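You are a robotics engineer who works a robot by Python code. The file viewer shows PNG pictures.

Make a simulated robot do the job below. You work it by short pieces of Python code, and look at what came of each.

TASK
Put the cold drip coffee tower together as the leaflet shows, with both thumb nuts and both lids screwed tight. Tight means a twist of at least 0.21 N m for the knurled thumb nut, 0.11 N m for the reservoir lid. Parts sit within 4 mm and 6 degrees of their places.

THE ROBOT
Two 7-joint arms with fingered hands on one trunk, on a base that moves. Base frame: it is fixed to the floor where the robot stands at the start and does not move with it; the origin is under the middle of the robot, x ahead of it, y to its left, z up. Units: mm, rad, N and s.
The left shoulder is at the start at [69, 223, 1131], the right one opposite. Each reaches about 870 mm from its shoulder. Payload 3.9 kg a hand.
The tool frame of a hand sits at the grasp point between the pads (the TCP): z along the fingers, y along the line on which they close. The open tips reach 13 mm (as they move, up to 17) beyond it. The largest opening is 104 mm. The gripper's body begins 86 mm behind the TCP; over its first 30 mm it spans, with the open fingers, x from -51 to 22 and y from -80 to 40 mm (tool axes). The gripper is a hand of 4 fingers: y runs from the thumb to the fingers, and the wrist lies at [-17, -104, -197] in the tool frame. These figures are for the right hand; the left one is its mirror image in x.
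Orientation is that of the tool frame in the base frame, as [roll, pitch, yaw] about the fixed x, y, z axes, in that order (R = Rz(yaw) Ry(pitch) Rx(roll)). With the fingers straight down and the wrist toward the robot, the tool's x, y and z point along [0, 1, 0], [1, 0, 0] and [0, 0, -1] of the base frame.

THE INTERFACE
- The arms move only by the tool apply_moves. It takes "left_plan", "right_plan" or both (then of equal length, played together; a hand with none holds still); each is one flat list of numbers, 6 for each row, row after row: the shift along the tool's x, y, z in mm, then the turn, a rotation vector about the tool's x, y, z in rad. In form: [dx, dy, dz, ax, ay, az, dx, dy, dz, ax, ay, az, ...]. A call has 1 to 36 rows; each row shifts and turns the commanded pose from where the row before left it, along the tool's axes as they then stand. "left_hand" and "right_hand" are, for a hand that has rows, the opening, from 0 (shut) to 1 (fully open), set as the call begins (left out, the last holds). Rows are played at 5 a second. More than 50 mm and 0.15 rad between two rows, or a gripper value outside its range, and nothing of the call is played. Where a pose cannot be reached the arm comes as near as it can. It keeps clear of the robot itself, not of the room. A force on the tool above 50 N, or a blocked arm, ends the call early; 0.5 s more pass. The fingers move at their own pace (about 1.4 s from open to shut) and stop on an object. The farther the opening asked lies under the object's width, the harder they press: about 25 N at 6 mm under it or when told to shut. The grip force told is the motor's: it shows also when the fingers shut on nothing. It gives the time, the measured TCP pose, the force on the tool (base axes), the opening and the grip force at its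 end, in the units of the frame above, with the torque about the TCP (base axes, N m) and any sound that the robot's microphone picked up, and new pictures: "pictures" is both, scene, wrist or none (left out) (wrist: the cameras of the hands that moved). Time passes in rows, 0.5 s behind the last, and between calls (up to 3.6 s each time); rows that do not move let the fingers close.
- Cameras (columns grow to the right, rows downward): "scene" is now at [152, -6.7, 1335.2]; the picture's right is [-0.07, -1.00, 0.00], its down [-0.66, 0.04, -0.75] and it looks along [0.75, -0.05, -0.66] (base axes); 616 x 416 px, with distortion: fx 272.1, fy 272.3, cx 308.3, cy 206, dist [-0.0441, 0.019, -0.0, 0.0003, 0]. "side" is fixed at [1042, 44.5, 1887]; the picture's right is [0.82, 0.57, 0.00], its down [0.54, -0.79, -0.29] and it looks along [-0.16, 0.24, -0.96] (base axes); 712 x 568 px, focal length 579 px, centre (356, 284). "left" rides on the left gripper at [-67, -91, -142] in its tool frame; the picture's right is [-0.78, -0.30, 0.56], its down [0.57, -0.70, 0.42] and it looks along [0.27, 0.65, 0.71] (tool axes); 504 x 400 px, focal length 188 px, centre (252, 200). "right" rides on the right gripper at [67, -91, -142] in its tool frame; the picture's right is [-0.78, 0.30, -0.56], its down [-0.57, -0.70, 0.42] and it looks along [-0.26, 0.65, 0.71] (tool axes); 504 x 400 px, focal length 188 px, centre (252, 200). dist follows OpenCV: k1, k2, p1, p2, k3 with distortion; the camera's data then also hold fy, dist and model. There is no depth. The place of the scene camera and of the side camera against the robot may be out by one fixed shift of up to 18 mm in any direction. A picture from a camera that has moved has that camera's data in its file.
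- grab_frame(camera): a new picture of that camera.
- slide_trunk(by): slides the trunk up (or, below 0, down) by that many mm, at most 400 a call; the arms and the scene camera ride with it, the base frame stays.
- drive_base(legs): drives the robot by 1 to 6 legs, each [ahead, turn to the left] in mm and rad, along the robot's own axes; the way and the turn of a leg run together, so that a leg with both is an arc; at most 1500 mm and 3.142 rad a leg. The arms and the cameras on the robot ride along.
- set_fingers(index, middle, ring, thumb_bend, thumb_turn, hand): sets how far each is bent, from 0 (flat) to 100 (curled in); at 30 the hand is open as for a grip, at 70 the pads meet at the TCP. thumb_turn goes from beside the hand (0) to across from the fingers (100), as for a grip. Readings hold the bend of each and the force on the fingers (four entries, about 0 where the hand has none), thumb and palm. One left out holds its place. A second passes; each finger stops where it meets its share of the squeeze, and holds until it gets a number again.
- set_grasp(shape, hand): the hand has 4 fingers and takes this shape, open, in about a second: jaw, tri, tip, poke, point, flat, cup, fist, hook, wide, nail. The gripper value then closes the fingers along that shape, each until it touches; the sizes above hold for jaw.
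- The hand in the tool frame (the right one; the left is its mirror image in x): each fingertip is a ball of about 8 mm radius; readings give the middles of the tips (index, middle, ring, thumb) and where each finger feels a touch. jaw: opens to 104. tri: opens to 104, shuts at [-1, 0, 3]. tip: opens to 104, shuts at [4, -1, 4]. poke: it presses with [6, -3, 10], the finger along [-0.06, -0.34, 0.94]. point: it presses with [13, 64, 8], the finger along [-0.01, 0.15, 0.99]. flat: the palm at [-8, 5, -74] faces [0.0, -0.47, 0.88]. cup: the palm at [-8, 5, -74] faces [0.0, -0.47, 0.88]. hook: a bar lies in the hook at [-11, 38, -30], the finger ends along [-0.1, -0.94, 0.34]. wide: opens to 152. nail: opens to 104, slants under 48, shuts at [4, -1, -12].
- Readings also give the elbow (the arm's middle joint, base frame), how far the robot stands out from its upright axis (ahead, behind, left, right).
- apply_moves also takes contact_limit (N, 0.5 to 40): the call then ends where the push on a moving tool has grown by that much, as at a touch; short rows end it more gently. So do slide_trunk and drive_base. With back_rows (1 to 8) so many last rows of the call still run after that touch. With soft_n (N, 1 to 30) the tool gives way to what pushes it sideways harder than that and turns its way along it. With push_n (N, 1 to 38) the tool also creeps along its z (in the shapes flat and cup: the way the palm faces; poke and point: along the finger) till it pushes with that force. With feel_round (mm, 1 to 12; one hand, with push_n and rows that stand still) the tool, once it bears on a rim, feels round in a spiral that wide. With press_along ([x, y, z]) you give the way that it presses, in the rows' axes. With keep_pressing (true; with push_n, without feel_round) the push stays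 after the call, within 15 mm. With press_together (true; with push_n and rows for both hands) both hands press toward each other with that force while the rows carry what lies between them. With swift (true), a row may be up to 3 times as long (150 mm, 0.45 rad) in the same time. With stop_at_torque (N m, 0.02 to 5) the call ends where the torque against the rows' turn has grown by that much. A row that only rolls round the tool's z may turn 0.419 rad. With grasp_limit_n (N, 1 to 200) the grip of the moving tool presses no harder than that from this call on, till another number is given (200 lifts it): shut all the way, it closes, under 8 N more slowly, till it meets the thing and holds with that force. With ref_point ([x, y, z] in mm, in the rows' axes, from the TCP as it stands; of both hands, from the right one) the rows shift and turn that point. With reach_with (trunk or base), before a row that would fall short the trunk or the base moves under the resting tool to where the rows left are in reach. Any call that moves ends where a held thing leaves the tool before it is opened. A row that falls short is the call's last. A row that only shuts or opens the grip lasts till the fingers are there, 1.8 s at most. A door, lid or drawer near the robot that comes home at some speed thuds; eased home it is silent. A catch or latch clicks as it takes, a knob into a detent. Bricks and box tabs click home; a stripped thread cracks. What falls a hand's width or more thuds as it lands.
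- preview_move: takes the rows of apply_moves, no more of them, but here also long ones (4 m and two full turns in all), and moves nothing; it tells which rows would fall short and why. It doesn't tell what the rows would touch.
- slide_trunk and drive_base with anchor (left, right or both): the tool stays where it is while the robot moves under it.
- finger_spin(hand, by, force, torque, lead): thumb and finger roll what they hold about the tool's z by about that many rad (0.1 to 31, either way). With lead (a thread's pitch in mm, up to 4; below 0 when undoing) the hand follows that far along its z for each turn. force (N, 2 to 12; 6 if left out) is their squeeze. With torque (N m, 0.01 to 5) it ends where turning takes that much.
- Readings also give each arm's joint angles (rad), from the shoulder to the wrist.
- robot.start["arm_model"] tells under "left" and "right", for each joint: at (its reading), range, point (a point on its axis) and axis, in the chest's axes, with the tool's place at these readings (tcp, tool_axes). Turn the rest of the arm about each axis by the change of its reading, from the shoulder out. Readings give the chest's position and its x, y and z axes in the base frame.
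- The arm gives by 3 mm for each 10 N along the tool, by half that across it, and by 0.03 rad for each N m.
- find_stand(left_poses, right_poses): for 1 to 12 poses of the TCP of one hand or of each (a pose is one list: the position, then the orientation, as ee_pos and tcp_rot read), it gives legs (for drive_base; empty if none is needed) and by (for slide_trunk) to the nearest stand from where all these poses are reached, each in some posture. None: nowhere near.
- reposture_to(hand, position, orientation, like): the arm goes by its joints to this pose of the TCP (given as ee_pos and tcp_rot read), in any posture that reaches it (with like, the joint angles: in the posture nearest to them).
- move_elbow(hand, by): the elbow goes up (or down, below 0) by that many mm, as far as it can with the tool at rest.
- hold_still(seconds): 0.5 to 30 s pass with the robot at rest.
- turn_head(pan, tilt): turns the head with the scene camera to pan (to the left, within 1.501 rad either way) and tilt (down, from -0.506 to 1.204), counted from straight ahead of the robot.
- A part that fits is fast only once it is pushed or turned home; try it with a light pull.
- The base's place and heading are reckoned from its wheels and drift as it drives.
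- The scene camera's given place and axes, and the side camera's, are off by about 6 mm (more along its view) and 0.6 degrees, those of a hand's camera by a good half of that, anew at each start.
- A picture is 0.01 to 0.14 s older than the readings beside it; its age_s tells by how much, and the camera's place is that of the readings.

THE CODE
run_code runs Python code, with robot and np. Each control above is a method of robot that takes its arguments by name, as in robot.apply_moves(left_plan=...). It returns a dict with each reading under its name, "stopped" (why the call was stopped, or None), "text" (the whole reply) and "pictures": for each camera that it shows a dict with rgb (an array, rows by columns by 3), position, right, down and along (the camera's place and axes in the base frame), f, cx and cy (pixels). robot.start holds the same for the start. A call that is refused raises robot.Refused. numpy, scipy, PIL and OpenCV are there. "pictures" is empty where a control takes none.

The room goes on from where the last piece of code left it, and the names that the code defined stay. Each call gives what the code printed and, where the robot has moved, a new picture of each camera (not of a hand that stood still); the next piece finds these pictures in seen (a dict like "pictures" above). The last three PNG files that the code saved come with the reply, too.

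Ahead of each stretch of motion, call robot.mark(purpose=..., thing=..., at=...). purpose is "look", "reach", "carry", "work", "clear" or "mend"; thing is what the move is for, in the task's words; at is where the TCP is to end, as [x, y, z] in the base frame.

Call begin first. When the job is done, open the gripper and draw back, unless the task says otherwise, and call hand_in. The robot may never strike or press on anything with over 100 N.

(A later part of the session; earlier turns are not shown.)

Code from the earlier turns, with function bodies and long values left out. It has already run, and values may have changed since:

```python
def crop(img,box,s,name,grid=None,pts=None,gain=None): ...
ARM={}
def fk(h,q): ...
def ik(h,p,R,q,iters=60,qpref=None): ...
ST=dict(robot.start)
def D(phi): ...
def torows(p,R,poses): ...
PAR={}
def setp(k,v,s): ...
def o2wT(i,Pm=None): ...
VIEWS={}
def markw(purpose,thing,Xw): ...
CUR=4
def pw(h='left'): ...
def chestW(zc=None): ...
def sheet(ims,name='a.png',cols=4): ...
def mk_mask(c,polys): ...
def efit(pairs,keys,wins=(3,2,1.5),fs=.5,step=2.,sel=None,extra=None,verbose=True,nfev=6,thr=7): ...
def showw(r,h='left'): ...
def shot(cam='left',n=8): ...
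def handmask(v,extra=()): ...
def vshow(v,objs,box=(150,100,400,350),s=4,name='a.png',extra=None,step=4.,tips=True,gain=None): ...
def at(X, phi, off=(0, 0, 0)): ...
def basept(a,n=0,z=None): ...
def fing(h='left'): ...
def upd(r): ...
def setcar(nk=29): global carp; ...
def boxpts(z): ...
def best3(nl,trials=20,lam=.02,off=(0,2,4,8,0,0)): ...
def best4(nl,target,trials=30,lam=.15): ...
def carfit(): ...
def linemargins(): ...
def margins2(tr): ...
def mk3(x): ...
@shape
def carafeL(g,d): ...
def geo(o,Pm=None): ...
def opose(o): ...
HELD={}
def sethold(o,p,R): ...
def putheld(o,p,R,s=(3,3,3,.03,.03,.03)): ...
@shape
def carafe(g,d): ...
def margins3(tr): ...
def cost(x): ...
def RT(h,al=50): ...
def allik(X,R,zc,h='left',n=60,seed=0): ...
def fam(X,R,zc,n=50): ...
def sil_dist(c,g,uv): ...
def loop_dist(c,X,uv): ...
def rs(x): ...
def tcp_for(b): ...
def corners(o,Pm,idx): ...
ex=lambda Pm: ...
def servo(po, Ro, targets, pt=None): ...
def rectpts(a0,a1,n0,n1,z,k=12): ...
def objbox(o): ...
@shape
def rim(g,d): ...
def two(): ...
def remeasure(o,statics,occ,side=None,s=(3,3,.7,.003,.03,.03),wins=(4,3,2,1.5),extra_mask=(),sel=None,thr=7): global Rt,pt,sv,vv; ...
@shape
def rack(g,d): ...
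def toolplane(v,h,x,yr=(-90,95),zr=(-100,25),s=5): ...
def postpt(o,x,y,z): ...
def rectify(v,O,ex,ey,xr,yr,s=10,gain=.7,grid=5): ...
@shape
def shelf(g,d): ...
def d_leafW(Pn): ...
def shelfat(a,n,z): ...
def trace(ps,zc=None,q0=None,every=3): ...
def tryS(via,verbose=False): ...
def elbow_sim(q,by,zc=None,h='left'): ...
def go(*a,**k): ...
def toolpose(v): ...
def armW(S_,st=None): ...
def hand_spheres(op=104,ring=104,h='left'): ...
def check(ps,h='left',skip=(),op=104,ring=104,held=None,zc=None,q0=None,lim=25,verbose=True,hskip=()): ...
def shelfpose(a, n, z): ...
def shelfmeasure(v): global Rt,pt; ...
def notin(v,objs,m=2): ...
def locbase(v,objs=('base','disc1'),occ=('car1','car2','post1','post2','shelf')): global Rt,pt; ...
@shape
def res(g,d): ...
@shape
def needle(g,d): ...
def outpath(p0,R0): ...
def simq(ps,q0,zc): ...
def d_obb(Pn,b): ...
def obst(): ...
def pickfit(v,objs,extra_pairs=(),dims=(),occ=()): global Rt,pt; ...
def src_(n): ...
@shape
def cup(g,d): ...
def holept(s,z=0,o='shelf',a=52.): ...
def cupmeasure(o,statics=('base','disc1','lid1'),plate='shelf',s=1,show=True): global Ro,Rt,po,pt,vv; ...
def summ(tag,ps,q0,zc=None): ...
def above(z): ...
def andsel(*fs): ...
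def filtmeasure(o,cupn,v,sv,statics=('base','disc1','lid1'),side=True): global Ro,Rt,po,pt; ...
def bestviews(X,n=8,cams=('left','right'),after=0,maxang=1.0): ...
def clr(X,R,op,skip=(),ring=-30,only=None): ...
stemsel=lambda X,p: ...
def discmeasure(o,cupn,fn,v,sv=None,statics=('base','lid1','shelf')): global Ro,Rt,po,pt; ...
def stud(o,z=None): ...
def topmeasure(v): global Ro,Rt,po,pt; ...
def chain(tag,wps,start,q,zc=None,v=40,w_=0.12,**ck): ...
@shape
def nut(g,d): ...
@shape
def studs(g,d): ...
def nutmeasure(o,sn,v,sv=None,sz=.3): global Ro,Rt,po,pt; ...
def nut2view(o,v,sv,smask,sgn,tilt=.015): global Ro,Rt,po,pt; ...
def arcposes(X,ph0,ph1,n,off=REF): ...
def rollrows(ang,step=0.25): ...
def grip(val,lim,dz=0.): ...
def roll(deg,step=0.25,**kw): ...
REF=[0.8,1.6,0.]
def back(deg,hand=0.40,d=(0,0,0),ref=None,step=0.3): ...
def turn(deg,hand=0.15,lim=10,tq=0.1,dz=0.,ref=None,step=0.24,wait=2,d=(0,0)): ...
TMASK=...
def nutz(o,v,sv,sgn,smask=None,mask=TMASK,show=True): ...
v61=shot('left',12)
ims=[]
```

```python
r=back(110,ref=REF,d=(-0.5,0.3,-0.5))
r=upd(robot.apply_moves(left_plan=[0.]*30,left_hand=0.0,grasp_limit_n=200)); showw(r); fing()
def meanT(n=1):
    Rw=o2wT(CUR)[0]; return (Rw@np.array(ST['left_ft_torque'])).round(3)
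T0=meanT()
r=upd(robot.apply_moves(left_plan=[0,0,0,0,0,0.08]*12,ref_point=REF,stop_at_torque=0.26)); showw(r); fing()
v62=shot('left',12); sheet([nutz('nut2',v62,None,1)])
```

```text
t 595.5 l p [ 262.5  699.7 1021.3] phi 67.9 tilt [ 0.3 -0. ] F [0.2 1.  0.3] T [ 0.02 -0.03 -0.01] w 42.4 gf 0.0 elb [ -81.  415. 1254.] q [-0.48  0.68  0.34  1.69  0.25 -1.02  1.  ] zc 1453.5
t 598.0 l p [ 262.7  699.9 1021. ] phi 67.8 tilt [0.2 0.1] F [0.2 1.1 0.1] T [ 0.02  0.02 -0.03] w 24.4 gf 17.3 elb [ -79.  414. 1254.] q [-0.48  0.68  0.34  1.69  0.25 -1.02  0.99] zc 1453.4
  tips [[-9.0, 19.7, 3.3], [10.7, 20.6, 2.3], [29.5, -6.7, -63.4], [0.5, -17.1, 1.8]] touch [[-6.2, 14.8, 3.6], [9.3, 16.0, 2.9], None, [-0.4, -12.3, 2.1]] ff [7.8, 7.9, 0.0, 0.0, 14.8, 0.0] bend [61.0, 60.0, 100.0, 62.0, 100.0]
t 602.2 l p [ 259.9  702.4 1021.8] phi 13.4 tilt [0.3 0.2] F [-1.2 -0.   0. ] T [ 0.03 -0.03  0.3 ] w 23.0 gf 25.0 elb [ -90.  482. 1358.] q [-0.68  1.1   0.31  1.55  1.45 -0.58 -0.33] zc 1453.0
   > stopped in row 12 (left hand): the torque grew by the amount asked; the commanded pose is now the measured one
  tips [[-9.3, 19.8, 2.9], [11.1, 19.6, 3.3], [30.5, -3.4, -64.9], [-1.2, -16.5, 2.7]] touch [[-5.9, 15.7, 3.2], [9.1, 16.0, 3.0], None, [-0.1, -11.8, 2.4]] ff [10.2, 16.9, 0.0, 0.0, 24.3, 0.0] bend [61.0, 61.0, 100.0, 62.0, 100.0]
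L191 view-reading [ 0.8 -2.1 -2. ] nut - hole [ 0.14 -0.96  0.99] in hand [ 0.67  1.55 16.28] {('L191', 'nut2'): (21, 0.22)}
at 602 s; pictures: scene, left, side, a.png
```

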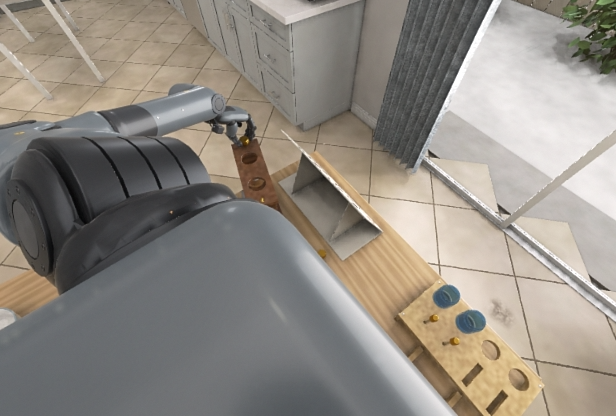

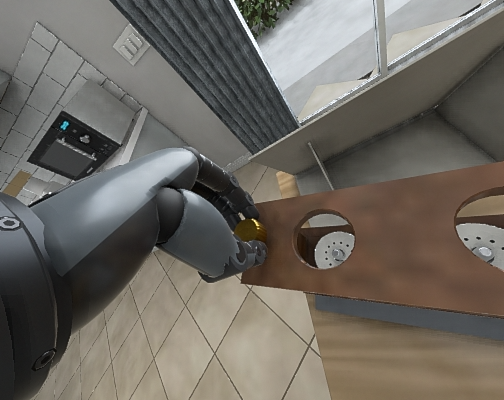

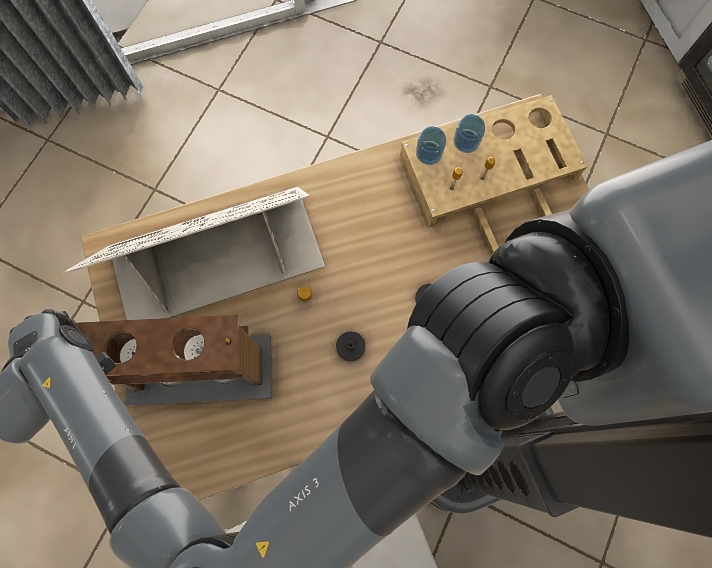

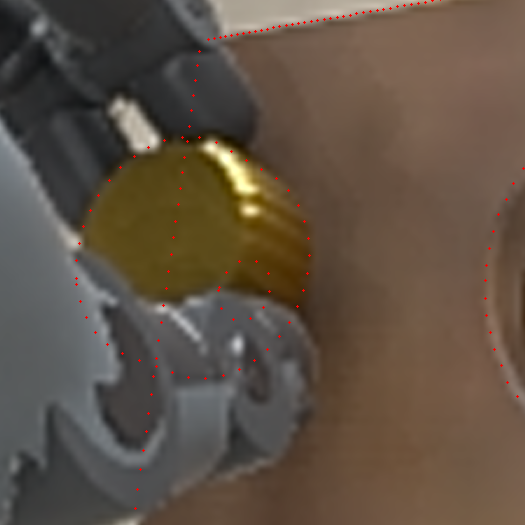

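```python
print(ARM['left']['rng'].round(2).T)
setp('o_nut2',np.r_[holept(1,o='top',a=113.5)[:2],1003.],[1,1,1])
p,R=pw(); q0=np.array(ST['left_joint angles']); n1=opose('nut1')[0]; sN=holept(-1,o='top',a=113.5); print(sN)
heldn=(np.array([[0.8,1.6,5],[0.8,1.6,12.]]),np.array([14.9,9]))
for ph in(30,45,60):
    gN=at(n1+[0,0,18.5],ph,REF)
    w1=[(p+[0,0,32],R,12),(basept(-90,-65,1050),(ph+13)/2,60),([310,335,1000],ph,50),(gN+[0,-8,150],ph,40),(gN,ph)]
    e3,q3=chain('reach nut1 %d'%ph,w1,(p,R),q0,op=45,ring=-30,skip=('nut1','table','nut2'),lim=30)
    for phs in(ph,):
        w2=[(gN+[0,-8,150],ph,40),([305,345,1020],ph,50),(sN+[40,-40,56],phs,30),(sN+[0,0,52],phs,10),(sN+[0,0,22],phs)]
        e4,q4=chain('   carry',w2,e3,q3,v=32,op=30,ring=-30,held=heldn,skip=('nut1','table','post1_stud','sN'),lim=30)
        if ph==45:
            for a0,a1 in((45,170),(45,-150)):
                ps=arcposes(sN+[0,0,22],a0,a1,13,off=REF); trace(ps,q0=q4,every=1); check(ps,q0=q4,op=45,ring=-30,skip=('nut1','sN','post1_stud'),lim=50)
```

```text
[[-1.15 -0.4  -2.57  0.03 -2.86 -2.01 -3.  ]
 [ 2.97  2.57  2.57  2.51  2.86  2.01  3.  ]]
[ 200.061  483.987 1002.516]
reach nut1 30 18 bad 0 maxstep 0.24 q [-0.31  0.06 -0.07  1.06 -0.95 -0.29  1.34] minq6 0.29 maxq4 2.29
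rows 18 ikfail [] q [-0.31  0.06 -0.07  1.06 -0.95 -0.29  1.34] min|q6| 0.29 elbow [ -32.  249. 1169.] near {('hand', 'post2_stud'): (29, 0), ('hand', 'sF'): (30, 0), ('hand', 'g1c'): (23, 15), ('hand', 'g1a'): (10, 17), ('hand', 'g1b'): (14, 17), ('hand', 'foot'): (11, 17)}
   carry 17 bad 0 maxstep 0.18 q [-1.03  0.54  0.15  2.29  0.19 -0.71  0.65] minq6 0.36 maxq4 2.41
rows 17 ikfail [] q [-1.03  0.54  0.15  2.29  0.19 -0.71  0.65] min|q6| 0.36 elbow [-216.  342. 1322.] near {('hand', 'foot'): (27, 0), ('hand', 'g1a'): (21, 0), ('hand', 'g1b'): (16, 0), ('hand', 'g1c'): (25, 0), ('held', 'top'): (1, 16), ('hand', 'top'): (11, 16), ('hand', 'post1'): (20, 16), ('held', 'post1'): (10, 16)}
reach nut1 45 18 bad 0 maxstep 0.28 q [-0.27  0.17 -0.29  1.05 -0.92 -0.56  1.75] minq6 0.54 maxq4 2.28
rows 18 ikfail [] q [-0.27  0.17 -0.29  1.05 -0.92 -0.56  1.75] min|q6| 0.54 elbow [ -25.  274. 1170.] near {('hand', 'post2_stud'): (29, 0), ('hand', 'sF'): (30, 0), ('hand', 'g1a'): (10, 17), ('hand', 'g1b'): (16, 16), ('hand', 'g1c'): (26, 15), ('hand', 'foot'): (13, 17)}
   carry 17 bad 0 maxstep 0.17 q [-0.96  0.4   0.11  2.3  -0.03 -0.88  0.87] minq6 0.6 maxq4 2.4
rows 17 ikfail [] q [-0.96  0.4   0.11  2.3  -0.03 -0.88  0.87] min|q6| 0.60 elbow [-207.  309. 1290.] near {('hand', 'foot'): (28, 0), ('hand', 'g1a'): (19, 0), ('hand', 'g1b'): (18, 0), ('hand', 'g1c'): (27, 0), ('held', 'top'): (1, 16), ('hand', 'top'): (11, 16), ('held', 'post1'): (10, 16), ('hand', 'post1'): (21, 16)}
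0 [ 200.  482. 1025.] 55 [-0.9   0.3   0.09  2.3  -0.15 -1.    0.97] [-196.  285. 1268.] 
1 [ 200.  482. 1025.] 64 [-0.84  0.21  0.08  2.28 -0.26 -1.12  1.07] [-180.  266. 1249.] 
2 [ 200.  482. 1025.] 74 [-0.78  0.14  0.08  2.26 -0.35 -1.23  1.17] [-162.  250. 1231.] 
3 [ 201.  482. 1025.] 83 [-0.71  0.08  0.08  2.23 -0.43 -1.34  1.27] [-142.  238. 1216.] 
4 [ 201.  482. 1025.] 93 [-0.63  0.02  0.1   2.2  -0.5  -1.46  1.36] [-121.  228. 1203.] 
5 [ 201.  483. 1025.] 103 [-0.55 -0.02  0.13  2.16 -0.55 -1.56  1.45] [ -98.  220. 1192.] 
6 [ 201.  483. 1025.] 112 [-0.47 -0.06  0.16  2.11 -0.6  -1.66  1.54] [ -74.  214. 1182.] 
7 [ 202.  483. 1025.] 122 [-0.39 -0.09  0.21  2.06 -0.63 -1.76  1.63] [ -50.  210. 1175.] 
8 [ 202.  483. 1025.] 132 [-0.31 -0.11  0.27  2.01 -0.66 -1.85  1.73] [ -27.  208. 1170.] 
9 [ 202.  484. 1025.] 141 [-0.23 -0.13  0.33  1.96 -0.67 -1.93  1.82] [  -4.  207. 1166.] 
10 [ 202.  484. 1025.] 151 [-0.12 -0.18  0.44  1.9  -0.73 -1.98  1.89] [  27.  198. 1165.] FAIL
11 [ 202.  484. 1025.] 160 [ 0.03 -0.27  0.62  1.84 -0.84 -1.98  1.92] [  68.  180. 1170.] FAIL
12 [ 202.  484. 1025.] 170 [ 0.19 -0.31  0.82  1.78 -0.93 -1.98  1.97] [ 106.  171. 1180.] FAIL
rows 13 ikfail [10, 11, 12] q [ 0.19 -0.31  0.82  1.78 -0.93 -1.98  1.97] min|q6| 1.00 elbow [ 106.  171. 1180.] near {('hand', 'top'): (11, 0), ('hand', 'post1'): (20, 8)}
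0 [ 199.  482. 1025.] 30 [-1.05  0.57  0.14  2.29  0.16 -0.69  0.7 ] [-217.  349. 1330.] 
1 [ 199.  483. 1025.] 15 [-1.12  0.79  0.17  2.26  0.39 -0.5   0.52] [-210.  397. 1376.] FAIL
2 [ 198.  483. 1025.] 0 [-1.12  0.98  0.23  2.24  0.76 -0.36  0.15] [-184.  437. 1403.] FAIL
3 [ 198.  484. 1025.] -15 [-1.12  1.16  0.22  1.87 -0.88  0.34  1.71] [-152.  470. 1429.] FAIL
4 [ 198.  484. 1025.] -30 [-1.09  1.15  0.22  1.78 -0.91  0.58  1.53] [-150.  470. 1423.] 
5 [ 198.  485. 1025.] -45 [-1.01  1.19  0.2   1.7  -0.91  0.77  1.36] [-132.  480. 1415.] 
6 [ 199.  485. 1025.] -60 [-0.91  1.25  0.14  1.63 -0.93  0.94  1.2 ] [-110.  492. 1411.] 
7 [ 199.  485. 1025.] -75 [-0.8   1.31  0.06  1.56 -0.96  1.09  1.04] [ -85.  503. 1410.] 
8 [ 199.  486. 1025.] -90 [-0.68  1.36 -0.04  1.52 -1.01  1.22  0.89] [ -60.  511. 1409.] 
9 [ 200.  486. 1025.] -105 [-0.54  1.4  -0.14  1.49 -1.09  1.33  0.75] [ -37.  517. 1408.] 
10 [ 200.  486. 1025.] -120 [-0.42  1.43 -0.24  1.49 -1.19  1.43  0.61] [ -18.  520. 1406.] 
11 [ 201.  486. 1025.] -135 [-0.31  1.44 -0.32  1.5  -1.31  1.51  0.48] [  -2.  522. 1405.] 
12 [ 201.  485. 1025.] -150 [-0.22  1.45 -0.39  1.54 -1.44  1.57  0.34] [  11.  523. 1405.] 
rows 13 ikfail [1, 2, 3] q [-0.22  1.45 -0.39  1.54 -1.44  1.57  0.34] min|q6| 0.34 elbow [  11.  523. 1405.] near {('hand', 'top'): (11, 0), ('hand', 'post1'): (20, 1)}
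reach nut1 60 18 bad 0 maxstep 0.33 q [-0.22  0.18 -0.39  1.03 -0.8  -0.79  1.94] minq6 0.54 maxq4 2.27
rows 18 ikfail [] q [-0.22  0.18 -0.39  1.03 -0.8  -0.79  1.94] min|q6| 0.54 elbow [  -9.  277. 1168.] near {('hand', 'post2_stud'): (29, 0), ('hand', 'sF'): (30, 0), ('hand', 'g1a'): (17, 17), ('hand', 'g1b'): (24, 17), ('hand', 'foot'): (17, 17)}
   carry 17 bad 0 maxstep 0.17 q [-0.89  0.34  0.07  2.29 -0.2  -1.06  1.12] minq6 0.83 maxq4 2.38
rows 17 ikfail [] q [-0.89  0.34  0.07  2.29 -0.2  -1.06  1.12] min|q6| 0.83 elbow [-193.  297. 1269.] near {('hand', 'foot'): (29, 0), ('hand', 'g1a'): (23, 0), ('hand', 'g1b'): (25, 0), ('held', 'top'): (1, 16), ('hand', 'top'): (11, 16), ('held', 'post1'): (10, 16), ('hand', 'post1'): (23, 16)}
at 602 s; pictures: none, as the robot has not moved
```

```python
XN=sN+[0,0,22]
def strokeinfo(q,X,a0,a1,zc=None,off=REF):
    ps=arcposes(X,a0,a1,int(abs(a1-a0)/7),off=off); cp,cR=chestW(zc); Q=[]; last=a0
    for (pp,RR),a in zip(ps,np.linspace(a0,a1,len(ps)+1)[1:]):
        q2,e=ik('left',cR.T@(pp-cp),cR.T@RR,q,20); rng=ARM['left']['rng']
        if e>3e-3 or np.min(np.minimum(q2-rng[:,0],rng[:,1]-q2))<0.06 or np.abs(q2-q).max()>0.35: break
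        q=q2; Q.append(q); last=a
    Q=np.array(Q) if Q else np.array([q]); return last,q,Q
for zc in(None,1485,1400):
    for q,el in allik(at(XN,45,REF),D(45),zc,n=80):
        if q[5]>0 or abs(q[4])>1.6: continue
        hi,qh,Qh=strokeinfo(q,XN,45,200,zc); lo,ql,Ql=strokeinfo(q,XN,45,-200,zc)
        print(zc,q.round(2),el.round(0),'range',round(hi),round(lo),'minq6',np.abs(np.r_[Qh[:,5],Ql[:,5]]).min().round(2),'q1min',Ql[:,0].min().round(2))
```

```text
None [ 1.07  1.99 -2.54  2.24 -0.54 -0.8   2.69] [   9.  514. 1536.] range 45 45 minq6 0.8 q1min 1.07
None [ 0.59  1.98 -2.05  2.26 -0.51 -0.81  2.72] [  15.  515. 1538.] range 87 17 minq6 0.5 q1min 0.58
None [ 0.14  1.97 -1.59  2.27 -0.48 -0.81  2.74] [  20.  515. 1539.] range 94 24 minq6 0.59 q1min 0.13
None [-1.11  0.96  0.    2.26 -0.17 -0.79  1.56] [-187.  432. 1394.] range 122 45 minq6 0.79 q1min -1.11
None [-1.01  0.57  0.07  2.29 -0.07 -0.85  1.07] [-211.  348. 1320.] range 130 31 minq6 0.64 q1min -1.09
None [-0.83  0.03  0.23  2.32  0.01 -0.96  0.45] [-169.  219. 1237.] range 87 -11 minq6 0.59 q1min -1.09
None [-0.58 -0.37  0.47  2.33  0.01 -1.06 -0.02] [ -79.  132. 1204.] range 45 -137 minq6 1.06 q1min -0.74
None [ 1.36 -0.1   2.45  2.28 -0.21 -1.27 -1.6 ] [ 318.  180. 1364.] range 52 -11 minq6 1.16 q1min 0.96
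1485 [ 1.02  1.82 -2.54  2.14 -0.55 -0.86  2.83] [  48.  522. 1544.] range 45 45 minq6 0.86 q1min 1.02
1485 [ 0.54  1.85 -2.03  2.17 -0.52 -0.85  2.77] [  33.  523. 1540.] range 80 17 minq6 0.56 q1min 0.53
1485 [ 0.15  1.86 -1.61  2.17 -0.49 -0.84  2.74] [  24.  524. 1538.] range 94 17 minq6 0.56 q1min 0.13
1485 [-1.02  0.91 -0.08  2.16 -0.23 -0.76  1.56] [-183.  425. 1400.] range 130 31 minq6 0.53 q1min -1.08
1485 [-0.97  0.55  0.02  2.19 -0.13 -0.79  1.11] [-204.  346. 1339.] range 144 17 minq6 0.39 q1min -1.09
1485 [-0.86  0.15  0.15  2.21 -0.05 -0.85  0.62] [-183.  250. 1281.] range 165 3 minq6 0.41 q1min -1.07
1485 [-0.58 -0.37  0.47  2.24  0.01 -0.97 -0.02] [ -79.  132. 1236.] range 45 -193 minq6 0.97 q1min -0.76
1485 [ 1.28 -0.15  2.46  2.21 -0.12 -1.23 -1.58] [ 306.  173. 1371.] range 52 -18 minq6 1.12 q1min 0.84
1400 [ 1.15  2.29 -2.54  2.39 -0.44 -0.69  2.38] [ -65.  483. 1510.] range 45 45 minq6 0.69 q1min 1.15
1400 [ 0.61  2.19 -2.03  2.41 -0.48 -0.71  2.62] [ -19.  490. 1532.] range 52 24 minq6 0.43 q1min 0.62
1400 [ 0.12  2.19 -1.54  2.41 -0.49 -0.73  2.78] [  15.  490. 1544.] range 52 31 minq6 0.58 q1min 0.12
1400 [-0.85  2.54 -0.68  2.35 -0.55 -0.82 -2.92] [ 145.  444. 1564.] range 45 45 minq6 0.82 q1min -0.85
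1400 [-1.07  0.56  0.18  2.45  0.05 -0.95  0.99] [-221.  345. 1281.] range 115 45 minq6 0.95 q1min -1.07
1400 [-0.79 -0.03  0.3   2.47  0.06 -1.14  0.35] [-158.  208. 1176.] range 45 45 minq6 1.14 q1min -0.79
1400 [-0.53 -0.37  0.5   2.47  0.01 -1.24 -0.04] [ -69.  134. 1146.] range 45 45 minq6 1.24 q1min -0.53
1400 [ 1.51  0.    2.41  2.39 -0.38 -1.31 -1.67] [ 336.  196. 1362.] range 59 -4 minq6 1.08 q1min 1.15
at 602 s; pictures: none, as the robot has not moved
```

```python
for zc in(None,1484):
    cp,cR=chestW(zc); qb,_=ik('left',cR.T@(at(XN,45,REF)-cp),cR.T@D(45),np.array([-0.96,0.4,0.11,2.3,-0.03,-0.88,0.87]),50)
    for by in(0,-20,-35,-50,-60,-70,-80):
        q=elbow_sim(qb,by,zc); hi,qh,Qh=strokeinfo(q,XN,45,200,zc); lo,ql,Ql=strokeinfo(q,XN,45,-200,zc)
        print(zc,by,q.round(2),(fk('left',q)[2][3]@cR.T+cp).round(0),'range',round(hi),round(lo),'minq6',np.abs(np.r_[Qh[:,5],Ql[:,5]]).min().round(2),'q1min',Ql[:,0].min().round(2),'q2min',Qh[:,1].min().round(2))
# what the robot's own solver says for pick, carry and strokes
ph=45; gN=at(n1+[0,0,18.5],ph,REF)
wp=[(p+[0,0,32],R),(basept(-90,-65,1050),30),([310,335,1000],ph),(gN+[0,-8,150],ph),(gN,ph),(gN+[0,-8,150],ph),([305,345,1020],ph),(sN+[0,0,52],ph),(XN,ph)]
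def pv(wp):
    ps=[(np.array(a,float),D(b) if np.isscalar(b) else b) for a,b in wp]; return robot.preview_move(left_plan=torows(*pw(),ps))['text'].split('\n')[0]
print(pv(wp+[(XN,a) for a in range(25,-160,-20)]))
print(pv(wp+[(XN,a) for a in range(65,190,20)]))
print(pv(wp+[(XN,a) for a in (90,125,90,45,15,-15,-45,-75,-105)]))
```

```text
None 0 [-0.96  0.4   0.11  2.3  -0.04 -0.88  0.87] [-208.  308. 1290.] range 137 24 minq6 0.61 q1min -1.08 q2min -0.12
None -20 [-0.92  0.27  0.14  2.31 -0.02 -0.91  0.73] [-199.  278. 1271.] range 144 17 minq6 0.59 q1min -1.08 q2min -0.22
None -35 [-0.89  0.17  0.17  2.31 -0.01 -0.93  0.61] [-189.  254. 1256.] range 151 10 minq6 0.58 q1min -1.08 q2min -0.28
None -50 [-0.84  0.05  0.22  2.32  0.01 -0.96  0.48] [-174.  226. 1241.] range 94 -4 minq6 0.58 q1min -1.09 q2min -0.32
None -60 [-0.81 -0.02  0.25  2.32  0.01 -0.98  0.39] [-161.  208. 1231.] range 80 -200 minq6 0.68 q1min -1.04 q2min -0.33
None -70 [-0.76 -0.12  0.29  2.32  0.01 -1.    0.28] [-143.  186. 1222.] range 66 -193 minq6 0.83 q1min -0.96 q2min -0.32
None -80 [-0.69 -0.23  0.36  2.33  0.01 -1.03  0.15] [-118.  161. 1212.] range 52 -193 minq6 0.98 q1min -0.87 q2min -0.3
1484 0 [-0.92  0.36  0.08  2.2  -0.09 -0.82  0.88] [-200.  302. 1310.] range 151 10 minq6 0.37 q1min -1.09 q2min -0.19
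1484 -20 [-0.89  0.22  0.13  2.21 -0.06 -0.84  0.71] [-190.  267. 1290.] range 158 3 minq6 0.35 q1min -1.09 q2min -0.28
1484 -35 [-0.85  0.11  0.17  2.22 -0.04 -0.86  0.56] [-177.  238. 1275.] range 101 -4 minq6 0.35 q1min -1.09 q2min -0.33
1484 -50 [-0.8  -0.02  0.23  2.22 -0.02 -0.89  0.42] [-159.  209. 1261.] range 73 -200 minq6 0.48 q1min -1.06 q2min -0.31
1484 -60 [-0.74 -0.13  0.29  2.23 -0.01 -0.91  0.28] [-138.  183. 1250.] range 59 -193 minq6 0.72 q1min -0.96 q2min -0.29
1484 -70 [-0.66 -0.26  0.38  2.24  0.01 -0.95  0.12] [-109.  154. 1241.] range 52 -193 minq6 0.9 q1min -0.86 q2min -0.34
1484 -80 [-0.57 -0.37  0.47  2.24  0.01 -0.97 -0.03] [ -79.  132. 1235.] range 45 -193 minq6 0.97 q1min -0.76 q2min -0.37
every row is in reach
left hand would fall short: row 15, 16 (row 15: the arm would meet the robot's body; short by 0.0 mm and 0.122 rad; another posture of the arm reaches the last pose; with reach_with the robot looks for a place from which the rows are in reach)
every row is in reach
at 602 s; pictures: scene, side
```

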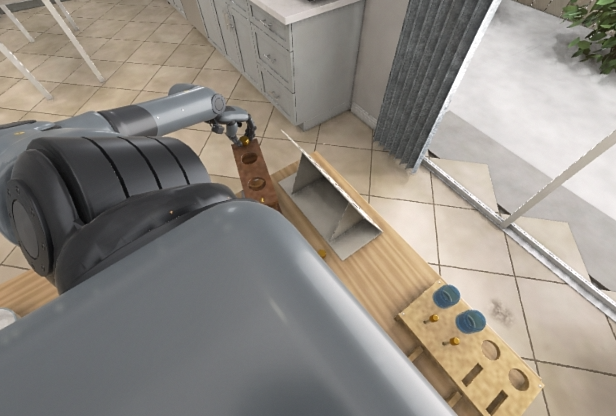

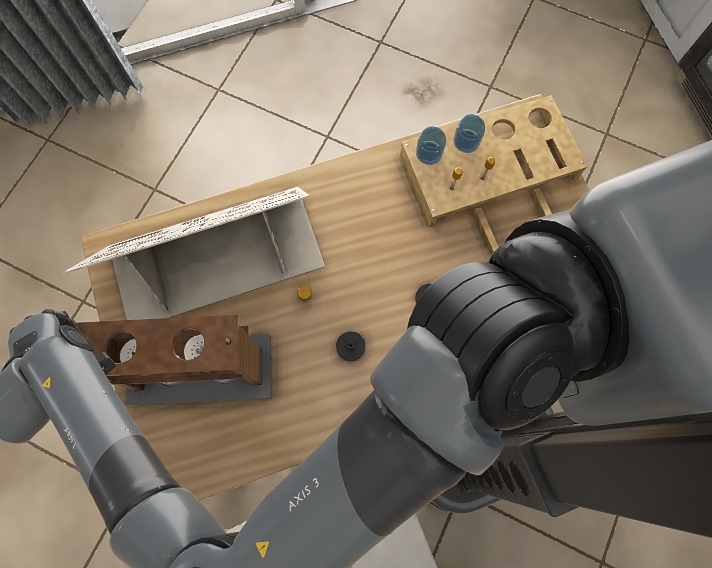

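```python
ph=55; gN=at(n1+[0,0,18.5],ph,REF)
w1=[(p+[0,0,32],R,12),(basept(-90,-65,1050),(ph+13)/2,60),([310,335,1000],ph,50),(gN+[0,-8,150],ph,40),(gN+[0,0,36],ph)]
q=go(w1,v=42,chk=dict(op=45,ring=-30,skip=('table','nut2'),lim=30),dry=True)
markw('clear','thumb nut',p+[0,0,32])
r=upd(robot.apply_moves(left_plan=[0.]*12,left_hand=0.42)); showw(r)
markw('reach','thumb nut',gN)
r=go(w1,v=42); fing()
v63=shot('left',12); s63=shot('side'); handmask(v63)
setp('o_nut1',PAR['o_nut1'],[3,3,.01]); print(efit([(v63,'nut1')],['o_nut1'],wins=(3,2,1.5,1.2),fs=.4))
vshow(v63,['nut1'],box=(210,170,330,300),s=8,name='a.png',gain=.8,step=2.5);
```

```text
rows 17 ikfail [] q [-0.32  0.2  -0.35  1.25 -0.76 -0.8   1.74] min|q6| 0.54 elbow [ -40.  279. 1174.] near {('hand', 'post2_stud'): (30, 0), ('hand', 'sF'): (30, 0), ('hand', 'g1b'): (24, 16), ('hand', 'g1a'): (27, 16), ('hand', 'nut1'): (26, 16)}
t 603.9 l p [ 260.5  702.2 1021.8] phi 13.0 tilt [0.1 0.2] F [0.7 0.1 0.4] T [ 0.02 -0.03  0.02] w 44.0 gf 0.0 elb [ -90.  482. 1358.] q [-0.67  1.1   0.31  1.55  1.46 -0.59 -0.35] zc 1453.0
t 607.6 l p [314.8 344.7 777.4] phi 54.9 tilt [ 0.1 -0. ] F [ 0.2 -0.7  0.2] T [-0.04  0.01 -0.01] w 43.9 gf 0.1 elb [ -36.  281. 1182.] q [-0.3   0.22 -0.38  1.22 -0.75 -0.79  1.78] zc 1460.8
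  tips [[-9.4, 29.0, 2.8], [10.9, 29.0, 4.7], [30.5, -7.4, -53.4], [-0.3, -31.0, 1.8]] touch None ff [0.0, 0.0, 0.0, 0.0, 0.0, 0.1] bend [54.0, 53.0, 95.0, 52.0, 100.0]
  o_nut1 [314.184 348.962   0.001]
{('L192', 'nut1'): (31, 0.08)}
at 608 s; pictures: scene, left, side, a.png
```

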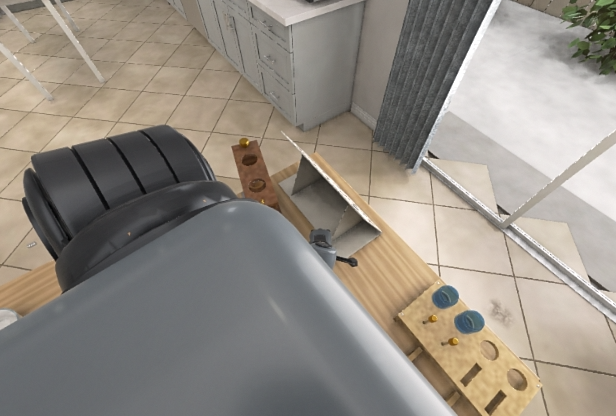

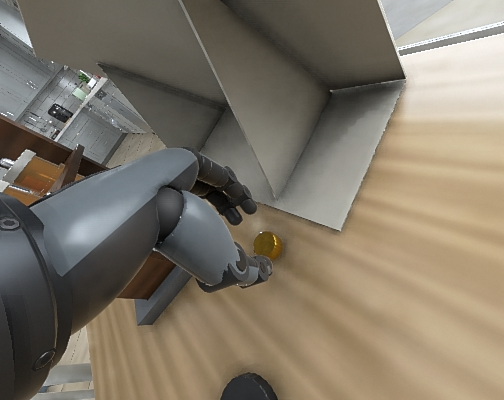

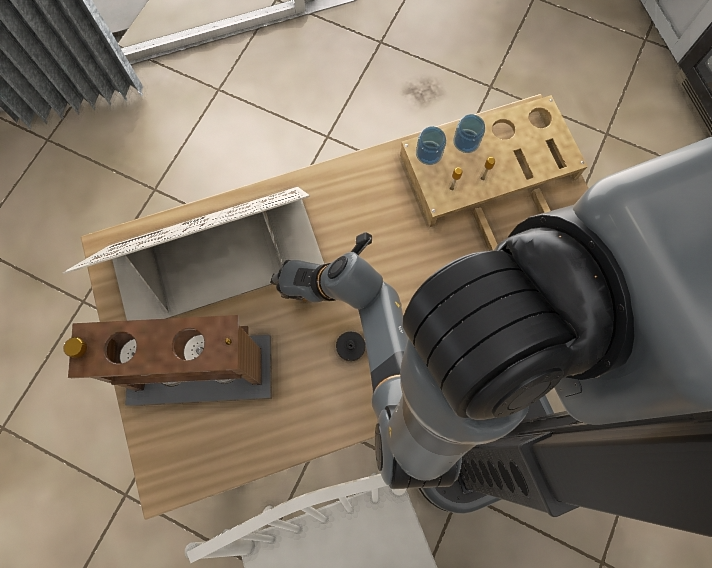

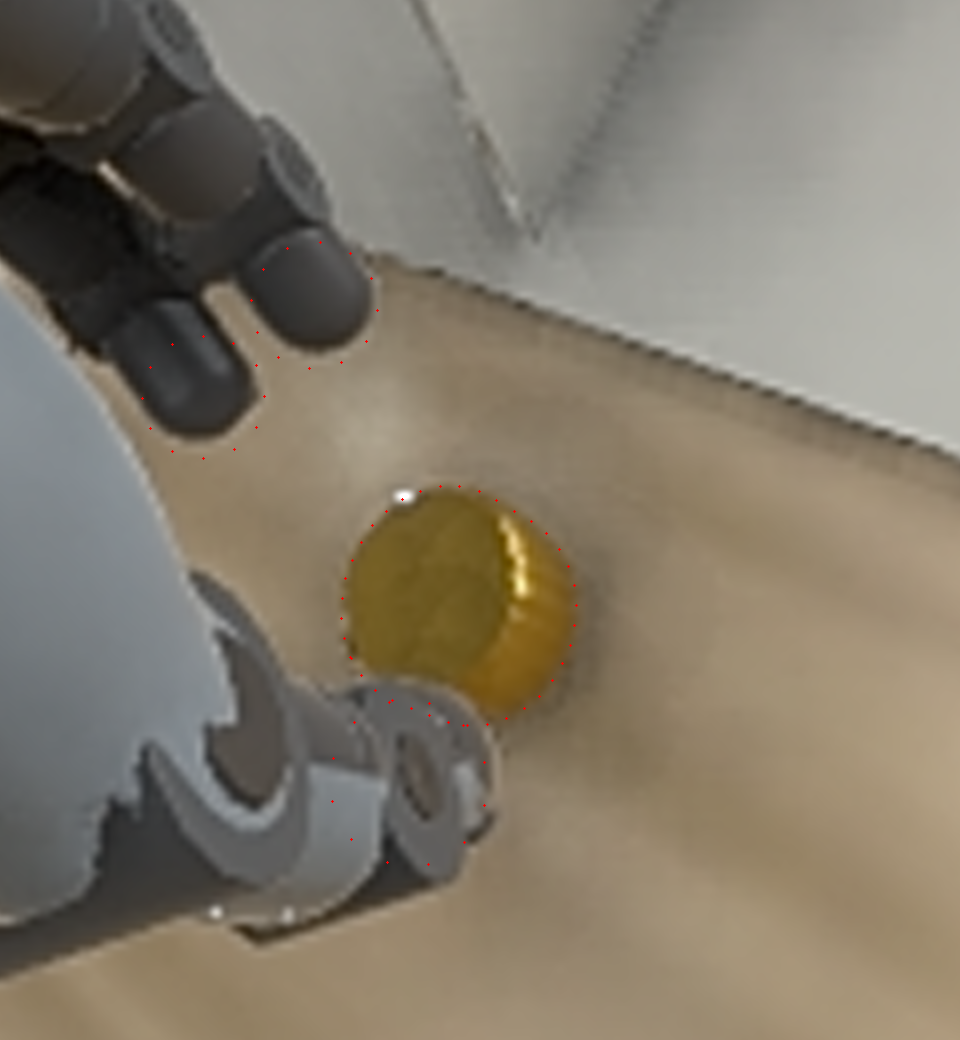

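```python
n1=opose('nut1')[0]; gN=at(n1+[0,0,18.3],ph,(1.5,1.6,0))
r=go([(gN+[0,0,18],ph,5),(gN,ph)],v=9,chk=dict(op=45,ring=-30,skip=('table','nut1'),lim=20))
r=upd(robot.apply_moves(left_plan=[0.]*18,left_hand=0.15,grasp_limit_n=10)); showw(r); fing()
v64=shot('left',12); handmask(v64); mk_mask(VIEWS[v64],TMASK)
setp('o_nut1',PAR['o_nut1'],[2,2,.01]); print(efit([(v64,'nut1')],['o_nut1'],wins=(2,1.5,1.2),fs=.4)); sethold('nut1',*pw()); print(HELD['nut1'][0])
vshow(v64,['nut1'],box=(210,180,310,290),s=9,name='a.png',gain=.8,step=2.5,tips=False);
```

```text
rows 6 ikfail [] q [-0.21  0.2  -0.4   0.98 -0.84 -0.71  1.94] min|q6| 0.71 elbow [  -6.  281. 1176.] near {('hand', 'g1a'): (12, 5), ('hand', 'g1b'): (19, 2), ('hand', 'foot'): (13, 5)}
t 609.0 l p [314.7 347.4 740. ] phi 54.9 tilt [ 0.1 -0. ] F [-0.7  0.   0.3] T [-0.01 -0.01  0.01] w 43.9 gf 0.0 elb [  -7.  283. 1176.] q [-0.21  0.2  -0.39  0.99 -0.84 -0.7   1.93] zc 1460.7
t 610.9 l p [314.2 349.4 739.8] phi 54.9 tilt [ 0.1 -0. ] F [ 0.  -1.2  0.3] T [ 0.01  0.03 -0.02] w 24.8 gf 8.3 elb [  -7.  283. 1176.] q [-0.21  0.2  -0.39  0.99 -0.84 -0.7   1.93] zc 1460.7
  tips [[-8.1, 18.1, 3.6], [11.0, 18.5, 4.1], [30.7, -6.0, -62.7], [0.3, -20.5, 1.7]] touch [[-4.8, 12.5, 2.9], [8.7, 14.0, 3.9], None, [1.4, -13.3, 2.6]] ff [1.9, 4.6, 0.0, 0.0, 6.4, 0.0] bend [63.0, 61.0, 100.0, 60.0, 100.0]
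  o_nut1 [312.262 348.493   0.001]
{('L194', 'nut1'): (29, 0.28)}
[ 1.06  -1.841 17.759]
at 611 s; pictures: scene, left, side, a.png
```

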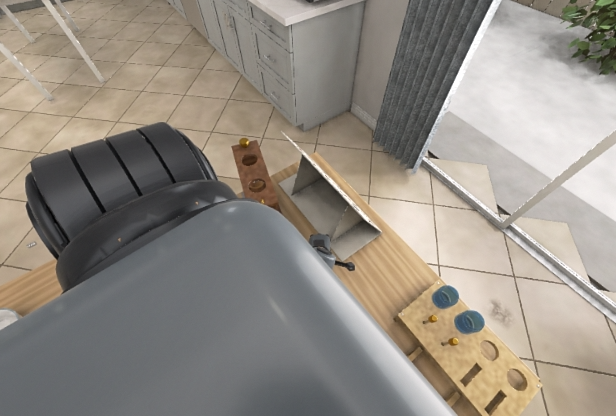

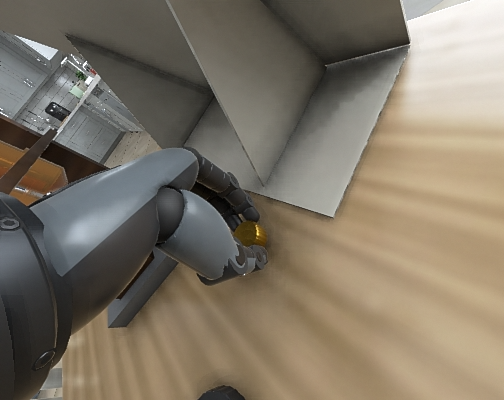

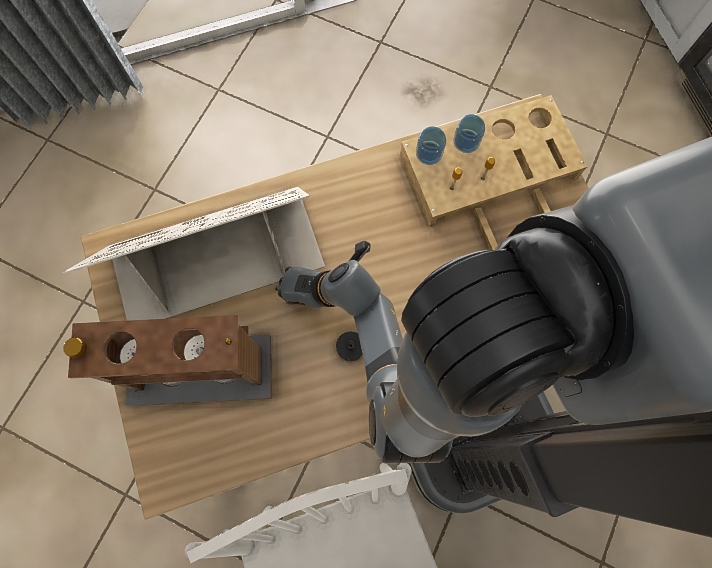

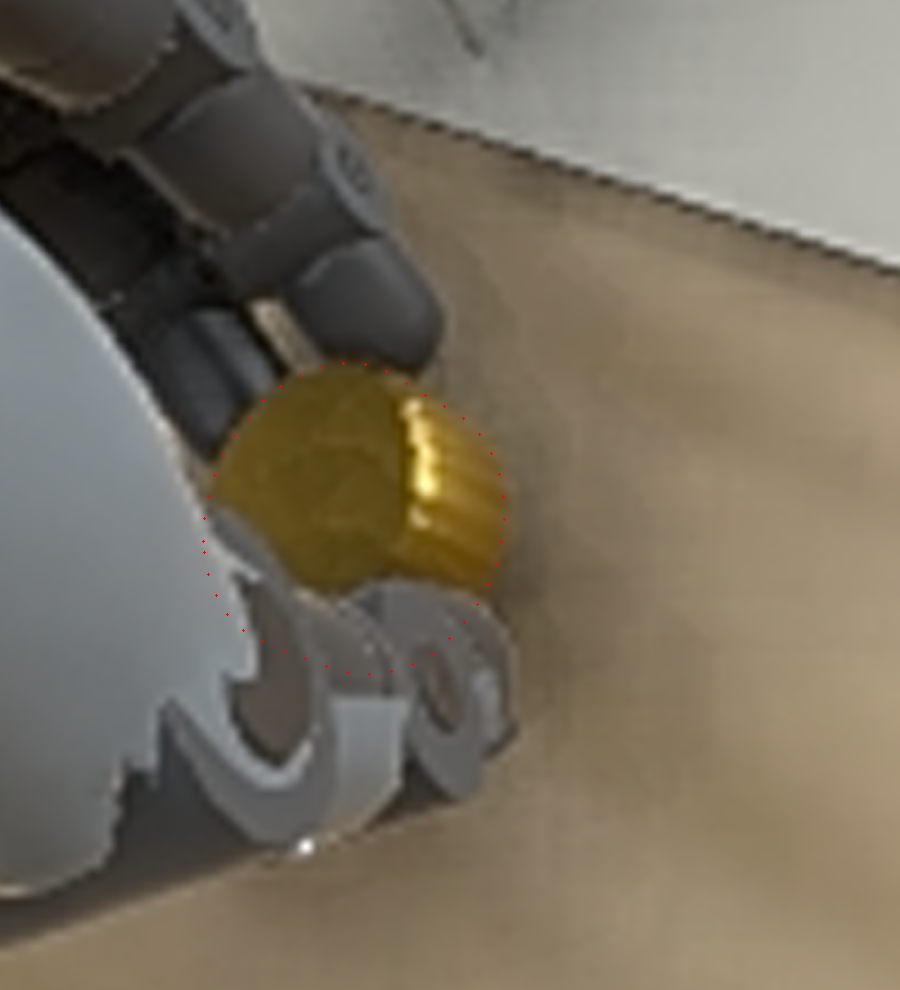

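```python
HELD['nut1']=(np.array([1.4,0.3,19.5]),HELD['nut1'][1]); p,R=pw()
tN=at(np.r_[200.2,483.7,1014.1],ph,(1.4,0.3,0))
markw('carry','thumb nut',tN+[0,0,12])
w2=[(p+[0,-8,150],ph,40),([305,345,1025],ph,50),(tN+[40,-40,46],ph,30),(tN+[0,0,42],ph,10),(tN+[0,0,29],ph)]
r=go(w2,v=32,chk=dict(op=30,ring=-30,held=heldn,skip=('nut1','table'),lim=30)); fing()
cp,cR=chestW()
for by in(-30,-40,-50,-60):
    q=elbow_sim(ST['left_joint angles'],by); q=ik('left',cR.T@(at(XN,ph,REF)-cp),cR.T@D(ph),q)[0]; hi,qh,Qh=strokeinfo(q,XN,ph,200); lo,ql,Ql=strokeinfo(q,XN,ph,-200)
    print(by,q.round(2),'range',round(hi),round(lo),'minq6',np.abs(np.r_[Qh[:,5],Ql[:,5]]).min().round(2),'q1min',Ql[:,0].min().round(2),'q2min',Qh[:,1].min().round(2))
```

```text
rows 17 ikfail [] q [-0.93  0.4   0.08  2.33 -0.14 -1.02  1.07] min|q6| 0.74 elbow [-202.  310. 1291.] near {('hand', 'foot'): (27, 0), ('hand', 'g1a'): (19, 0), ('hand', 'g1b'): (21, 0), ('held', 'post1_stud'): (8, 16), ('held', 'sN'): (8, 16), ('held', 'top'): (20, 16), ('hand', 'top'): (30, 16), ('hand', 'post1_stud'): (25, 16), ('hand', 'sN'): (24, 16), ('held', 'post1'): (29, 16)}
t 614.9 l p [ 200.7  482.4 1044.4] phi 55.2 tilt [-0.   0.1] F [-0.1  0.8 -1. ] T [ 0.01 -0.04 -0.03] w 23.9 gf 10.1 elb [-202.  313. 1292.] q [-0.94  0.42  0.08  2.33 -0.14 -1.03  1.1 ] zc 1460.9
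  tips [[-8.1, 18.1, 3.6], [11.0, 18.5, 4.1], [29.8, -4.6, -64.6], [0.3, -20.5, 1.7]] touch [[-4.2, 12.7, 3.5], [9.2, 13.9, 3.7], None, [0.6, -14.5, 3.1]] ff [2.8, 5.8, 0.1, 0.1, 8.0, 0.1] bend [63.0, 62.0, 100.0, 60.0, 100.0]
-30 [-0.88  0.22  0.11  2.27 -0.17 -0.99  0.91] range 149 20 minq6 0.57 q1min -1.07 q2min -0.19
-40 [-0.85  0.14  0.13  2.27 -0.17 -0.99  0.82] range 149 12 minq6 0.53 q1min -1.09 q2min -0.24
-50 [-0.83  0.06  0.16  2.28 -0.17 -1.    0.74] range 156 12 minq6 0.59 q1min -1.06 q2min -0.29
-60 [-0.79 -0.04  0.2   2.28 -0.17 -1.    0.63] range 98 -2 minq6 0.53 q1min -1.09 q2min -0.33
at 615 s; pictures: scene, left, side
```

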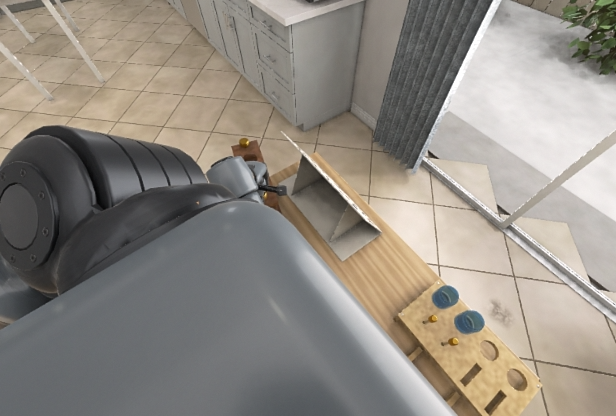

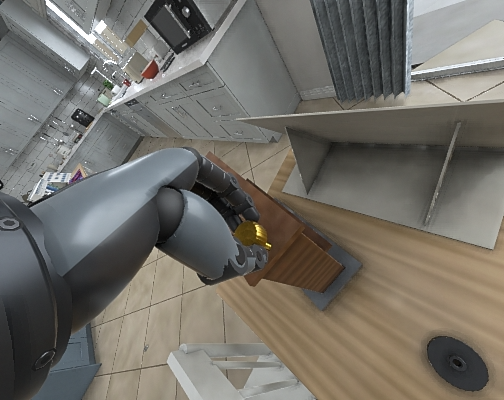

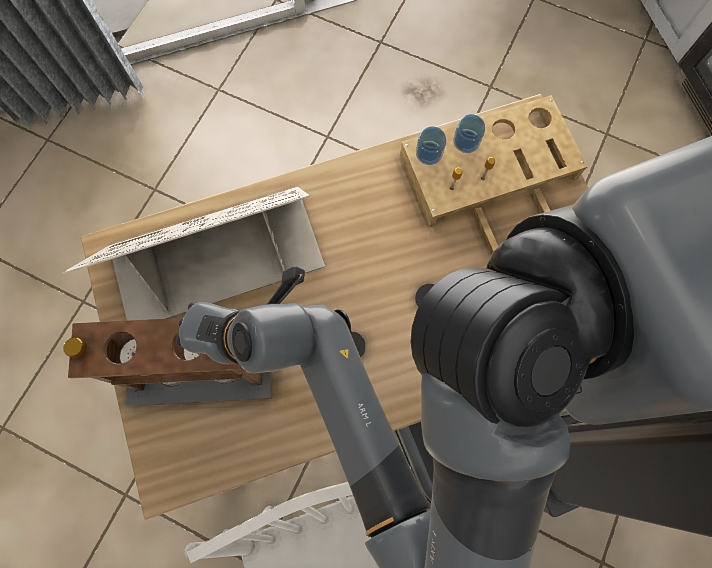

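```python
for by in(-68,-74,-80):
    q=elbow_sim(ST['left_joint angles'],by); q=ik('left',cR.T@(at(XN,ph,REF)-cp),cR.T@D(ph),q)[0]; hi,qh,Qh=strokeinfo(q,XN,ph,200); lo,ql,Ql=strokeinfo(q,XN,ph,-200)
    print(by,q.round(2),'range',round(hi),round(lo),'minq6',np.abs(np.r_[Qh[:,5],Ql[:,5]]).min().round(2),'q1min',Ql[:,0].min().round(2),'q2min',Qh[:,1].min().round(2))
r=upd(robot.move_elbow(hand='left',by=-76)); showw(r); fing()
print([ (k,ST[k]) for k in ST if 'allow' in k])
v65=shot('left',12); s65=shot('side'); handmask(v65); putheld('nut1',*pw())
a=vshow(v65,['nut1','sN','top'],box=(220,195,310,285),s=9,name=None,gain=.8,step=3,tips=False); b=crop(VIEWS[v65],(220,195,310,285),9,None,gain=.8); sheet([a,b])
```

```text
-68 [-0.75 -0.11  0.23  2.28 -0.17 -1.01  0.54] range 84 -200 minq6 0.6 q1min -1.07 q2min -0.34
-74 [-0.71 -0.21  0.28  2.28 -0.17 -1.01  0.44] range 70 -193 minq6 0.77 q1min -0.98 q2min -0.34
-80 [-0.65 -0.3   0.34  2.29 -0.18 -1.02  0.33] range 55 -193 minq6 0.9 q1min -0.91 q2min -0.3
t 616.1 l p [ 201.1  482.4 1044.9] phi 55.3 tilt [-0.1  0. ] F [ 0.1 -0.1 -1.3] T [-0.02  0.02  0.02] w 23.9 gf 10.9 elb [-151.  201. 1231.] q [-0.78 -0.05  0.22  2.34 -0.16 -1.07  0.6 ] zc 1459.0
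  tips [[-8.1, 18.1, 3.6], [11.0, 18.5, 4.1], [29.8, -4.6, -64.6], [0.3, -20.5, 1.7]] touch [[-4.9, 12.7, 3.0], [9.0, 14.6, 3.4], None, [1.0, -13.4, 3.3]] ff [2.8, 5.7, 0.0, 0.0, 7.8, 0.0] bend [63.0, 62.0, 100.0, 60.0, 100.0]
[("left joints allow a turn about the tool's z of", [4.712, -1.571]), ("right joints allow a turn about the tool's z of", [4.014, -3.665])]
at 616 s; pictures: scene, side, a.png
```

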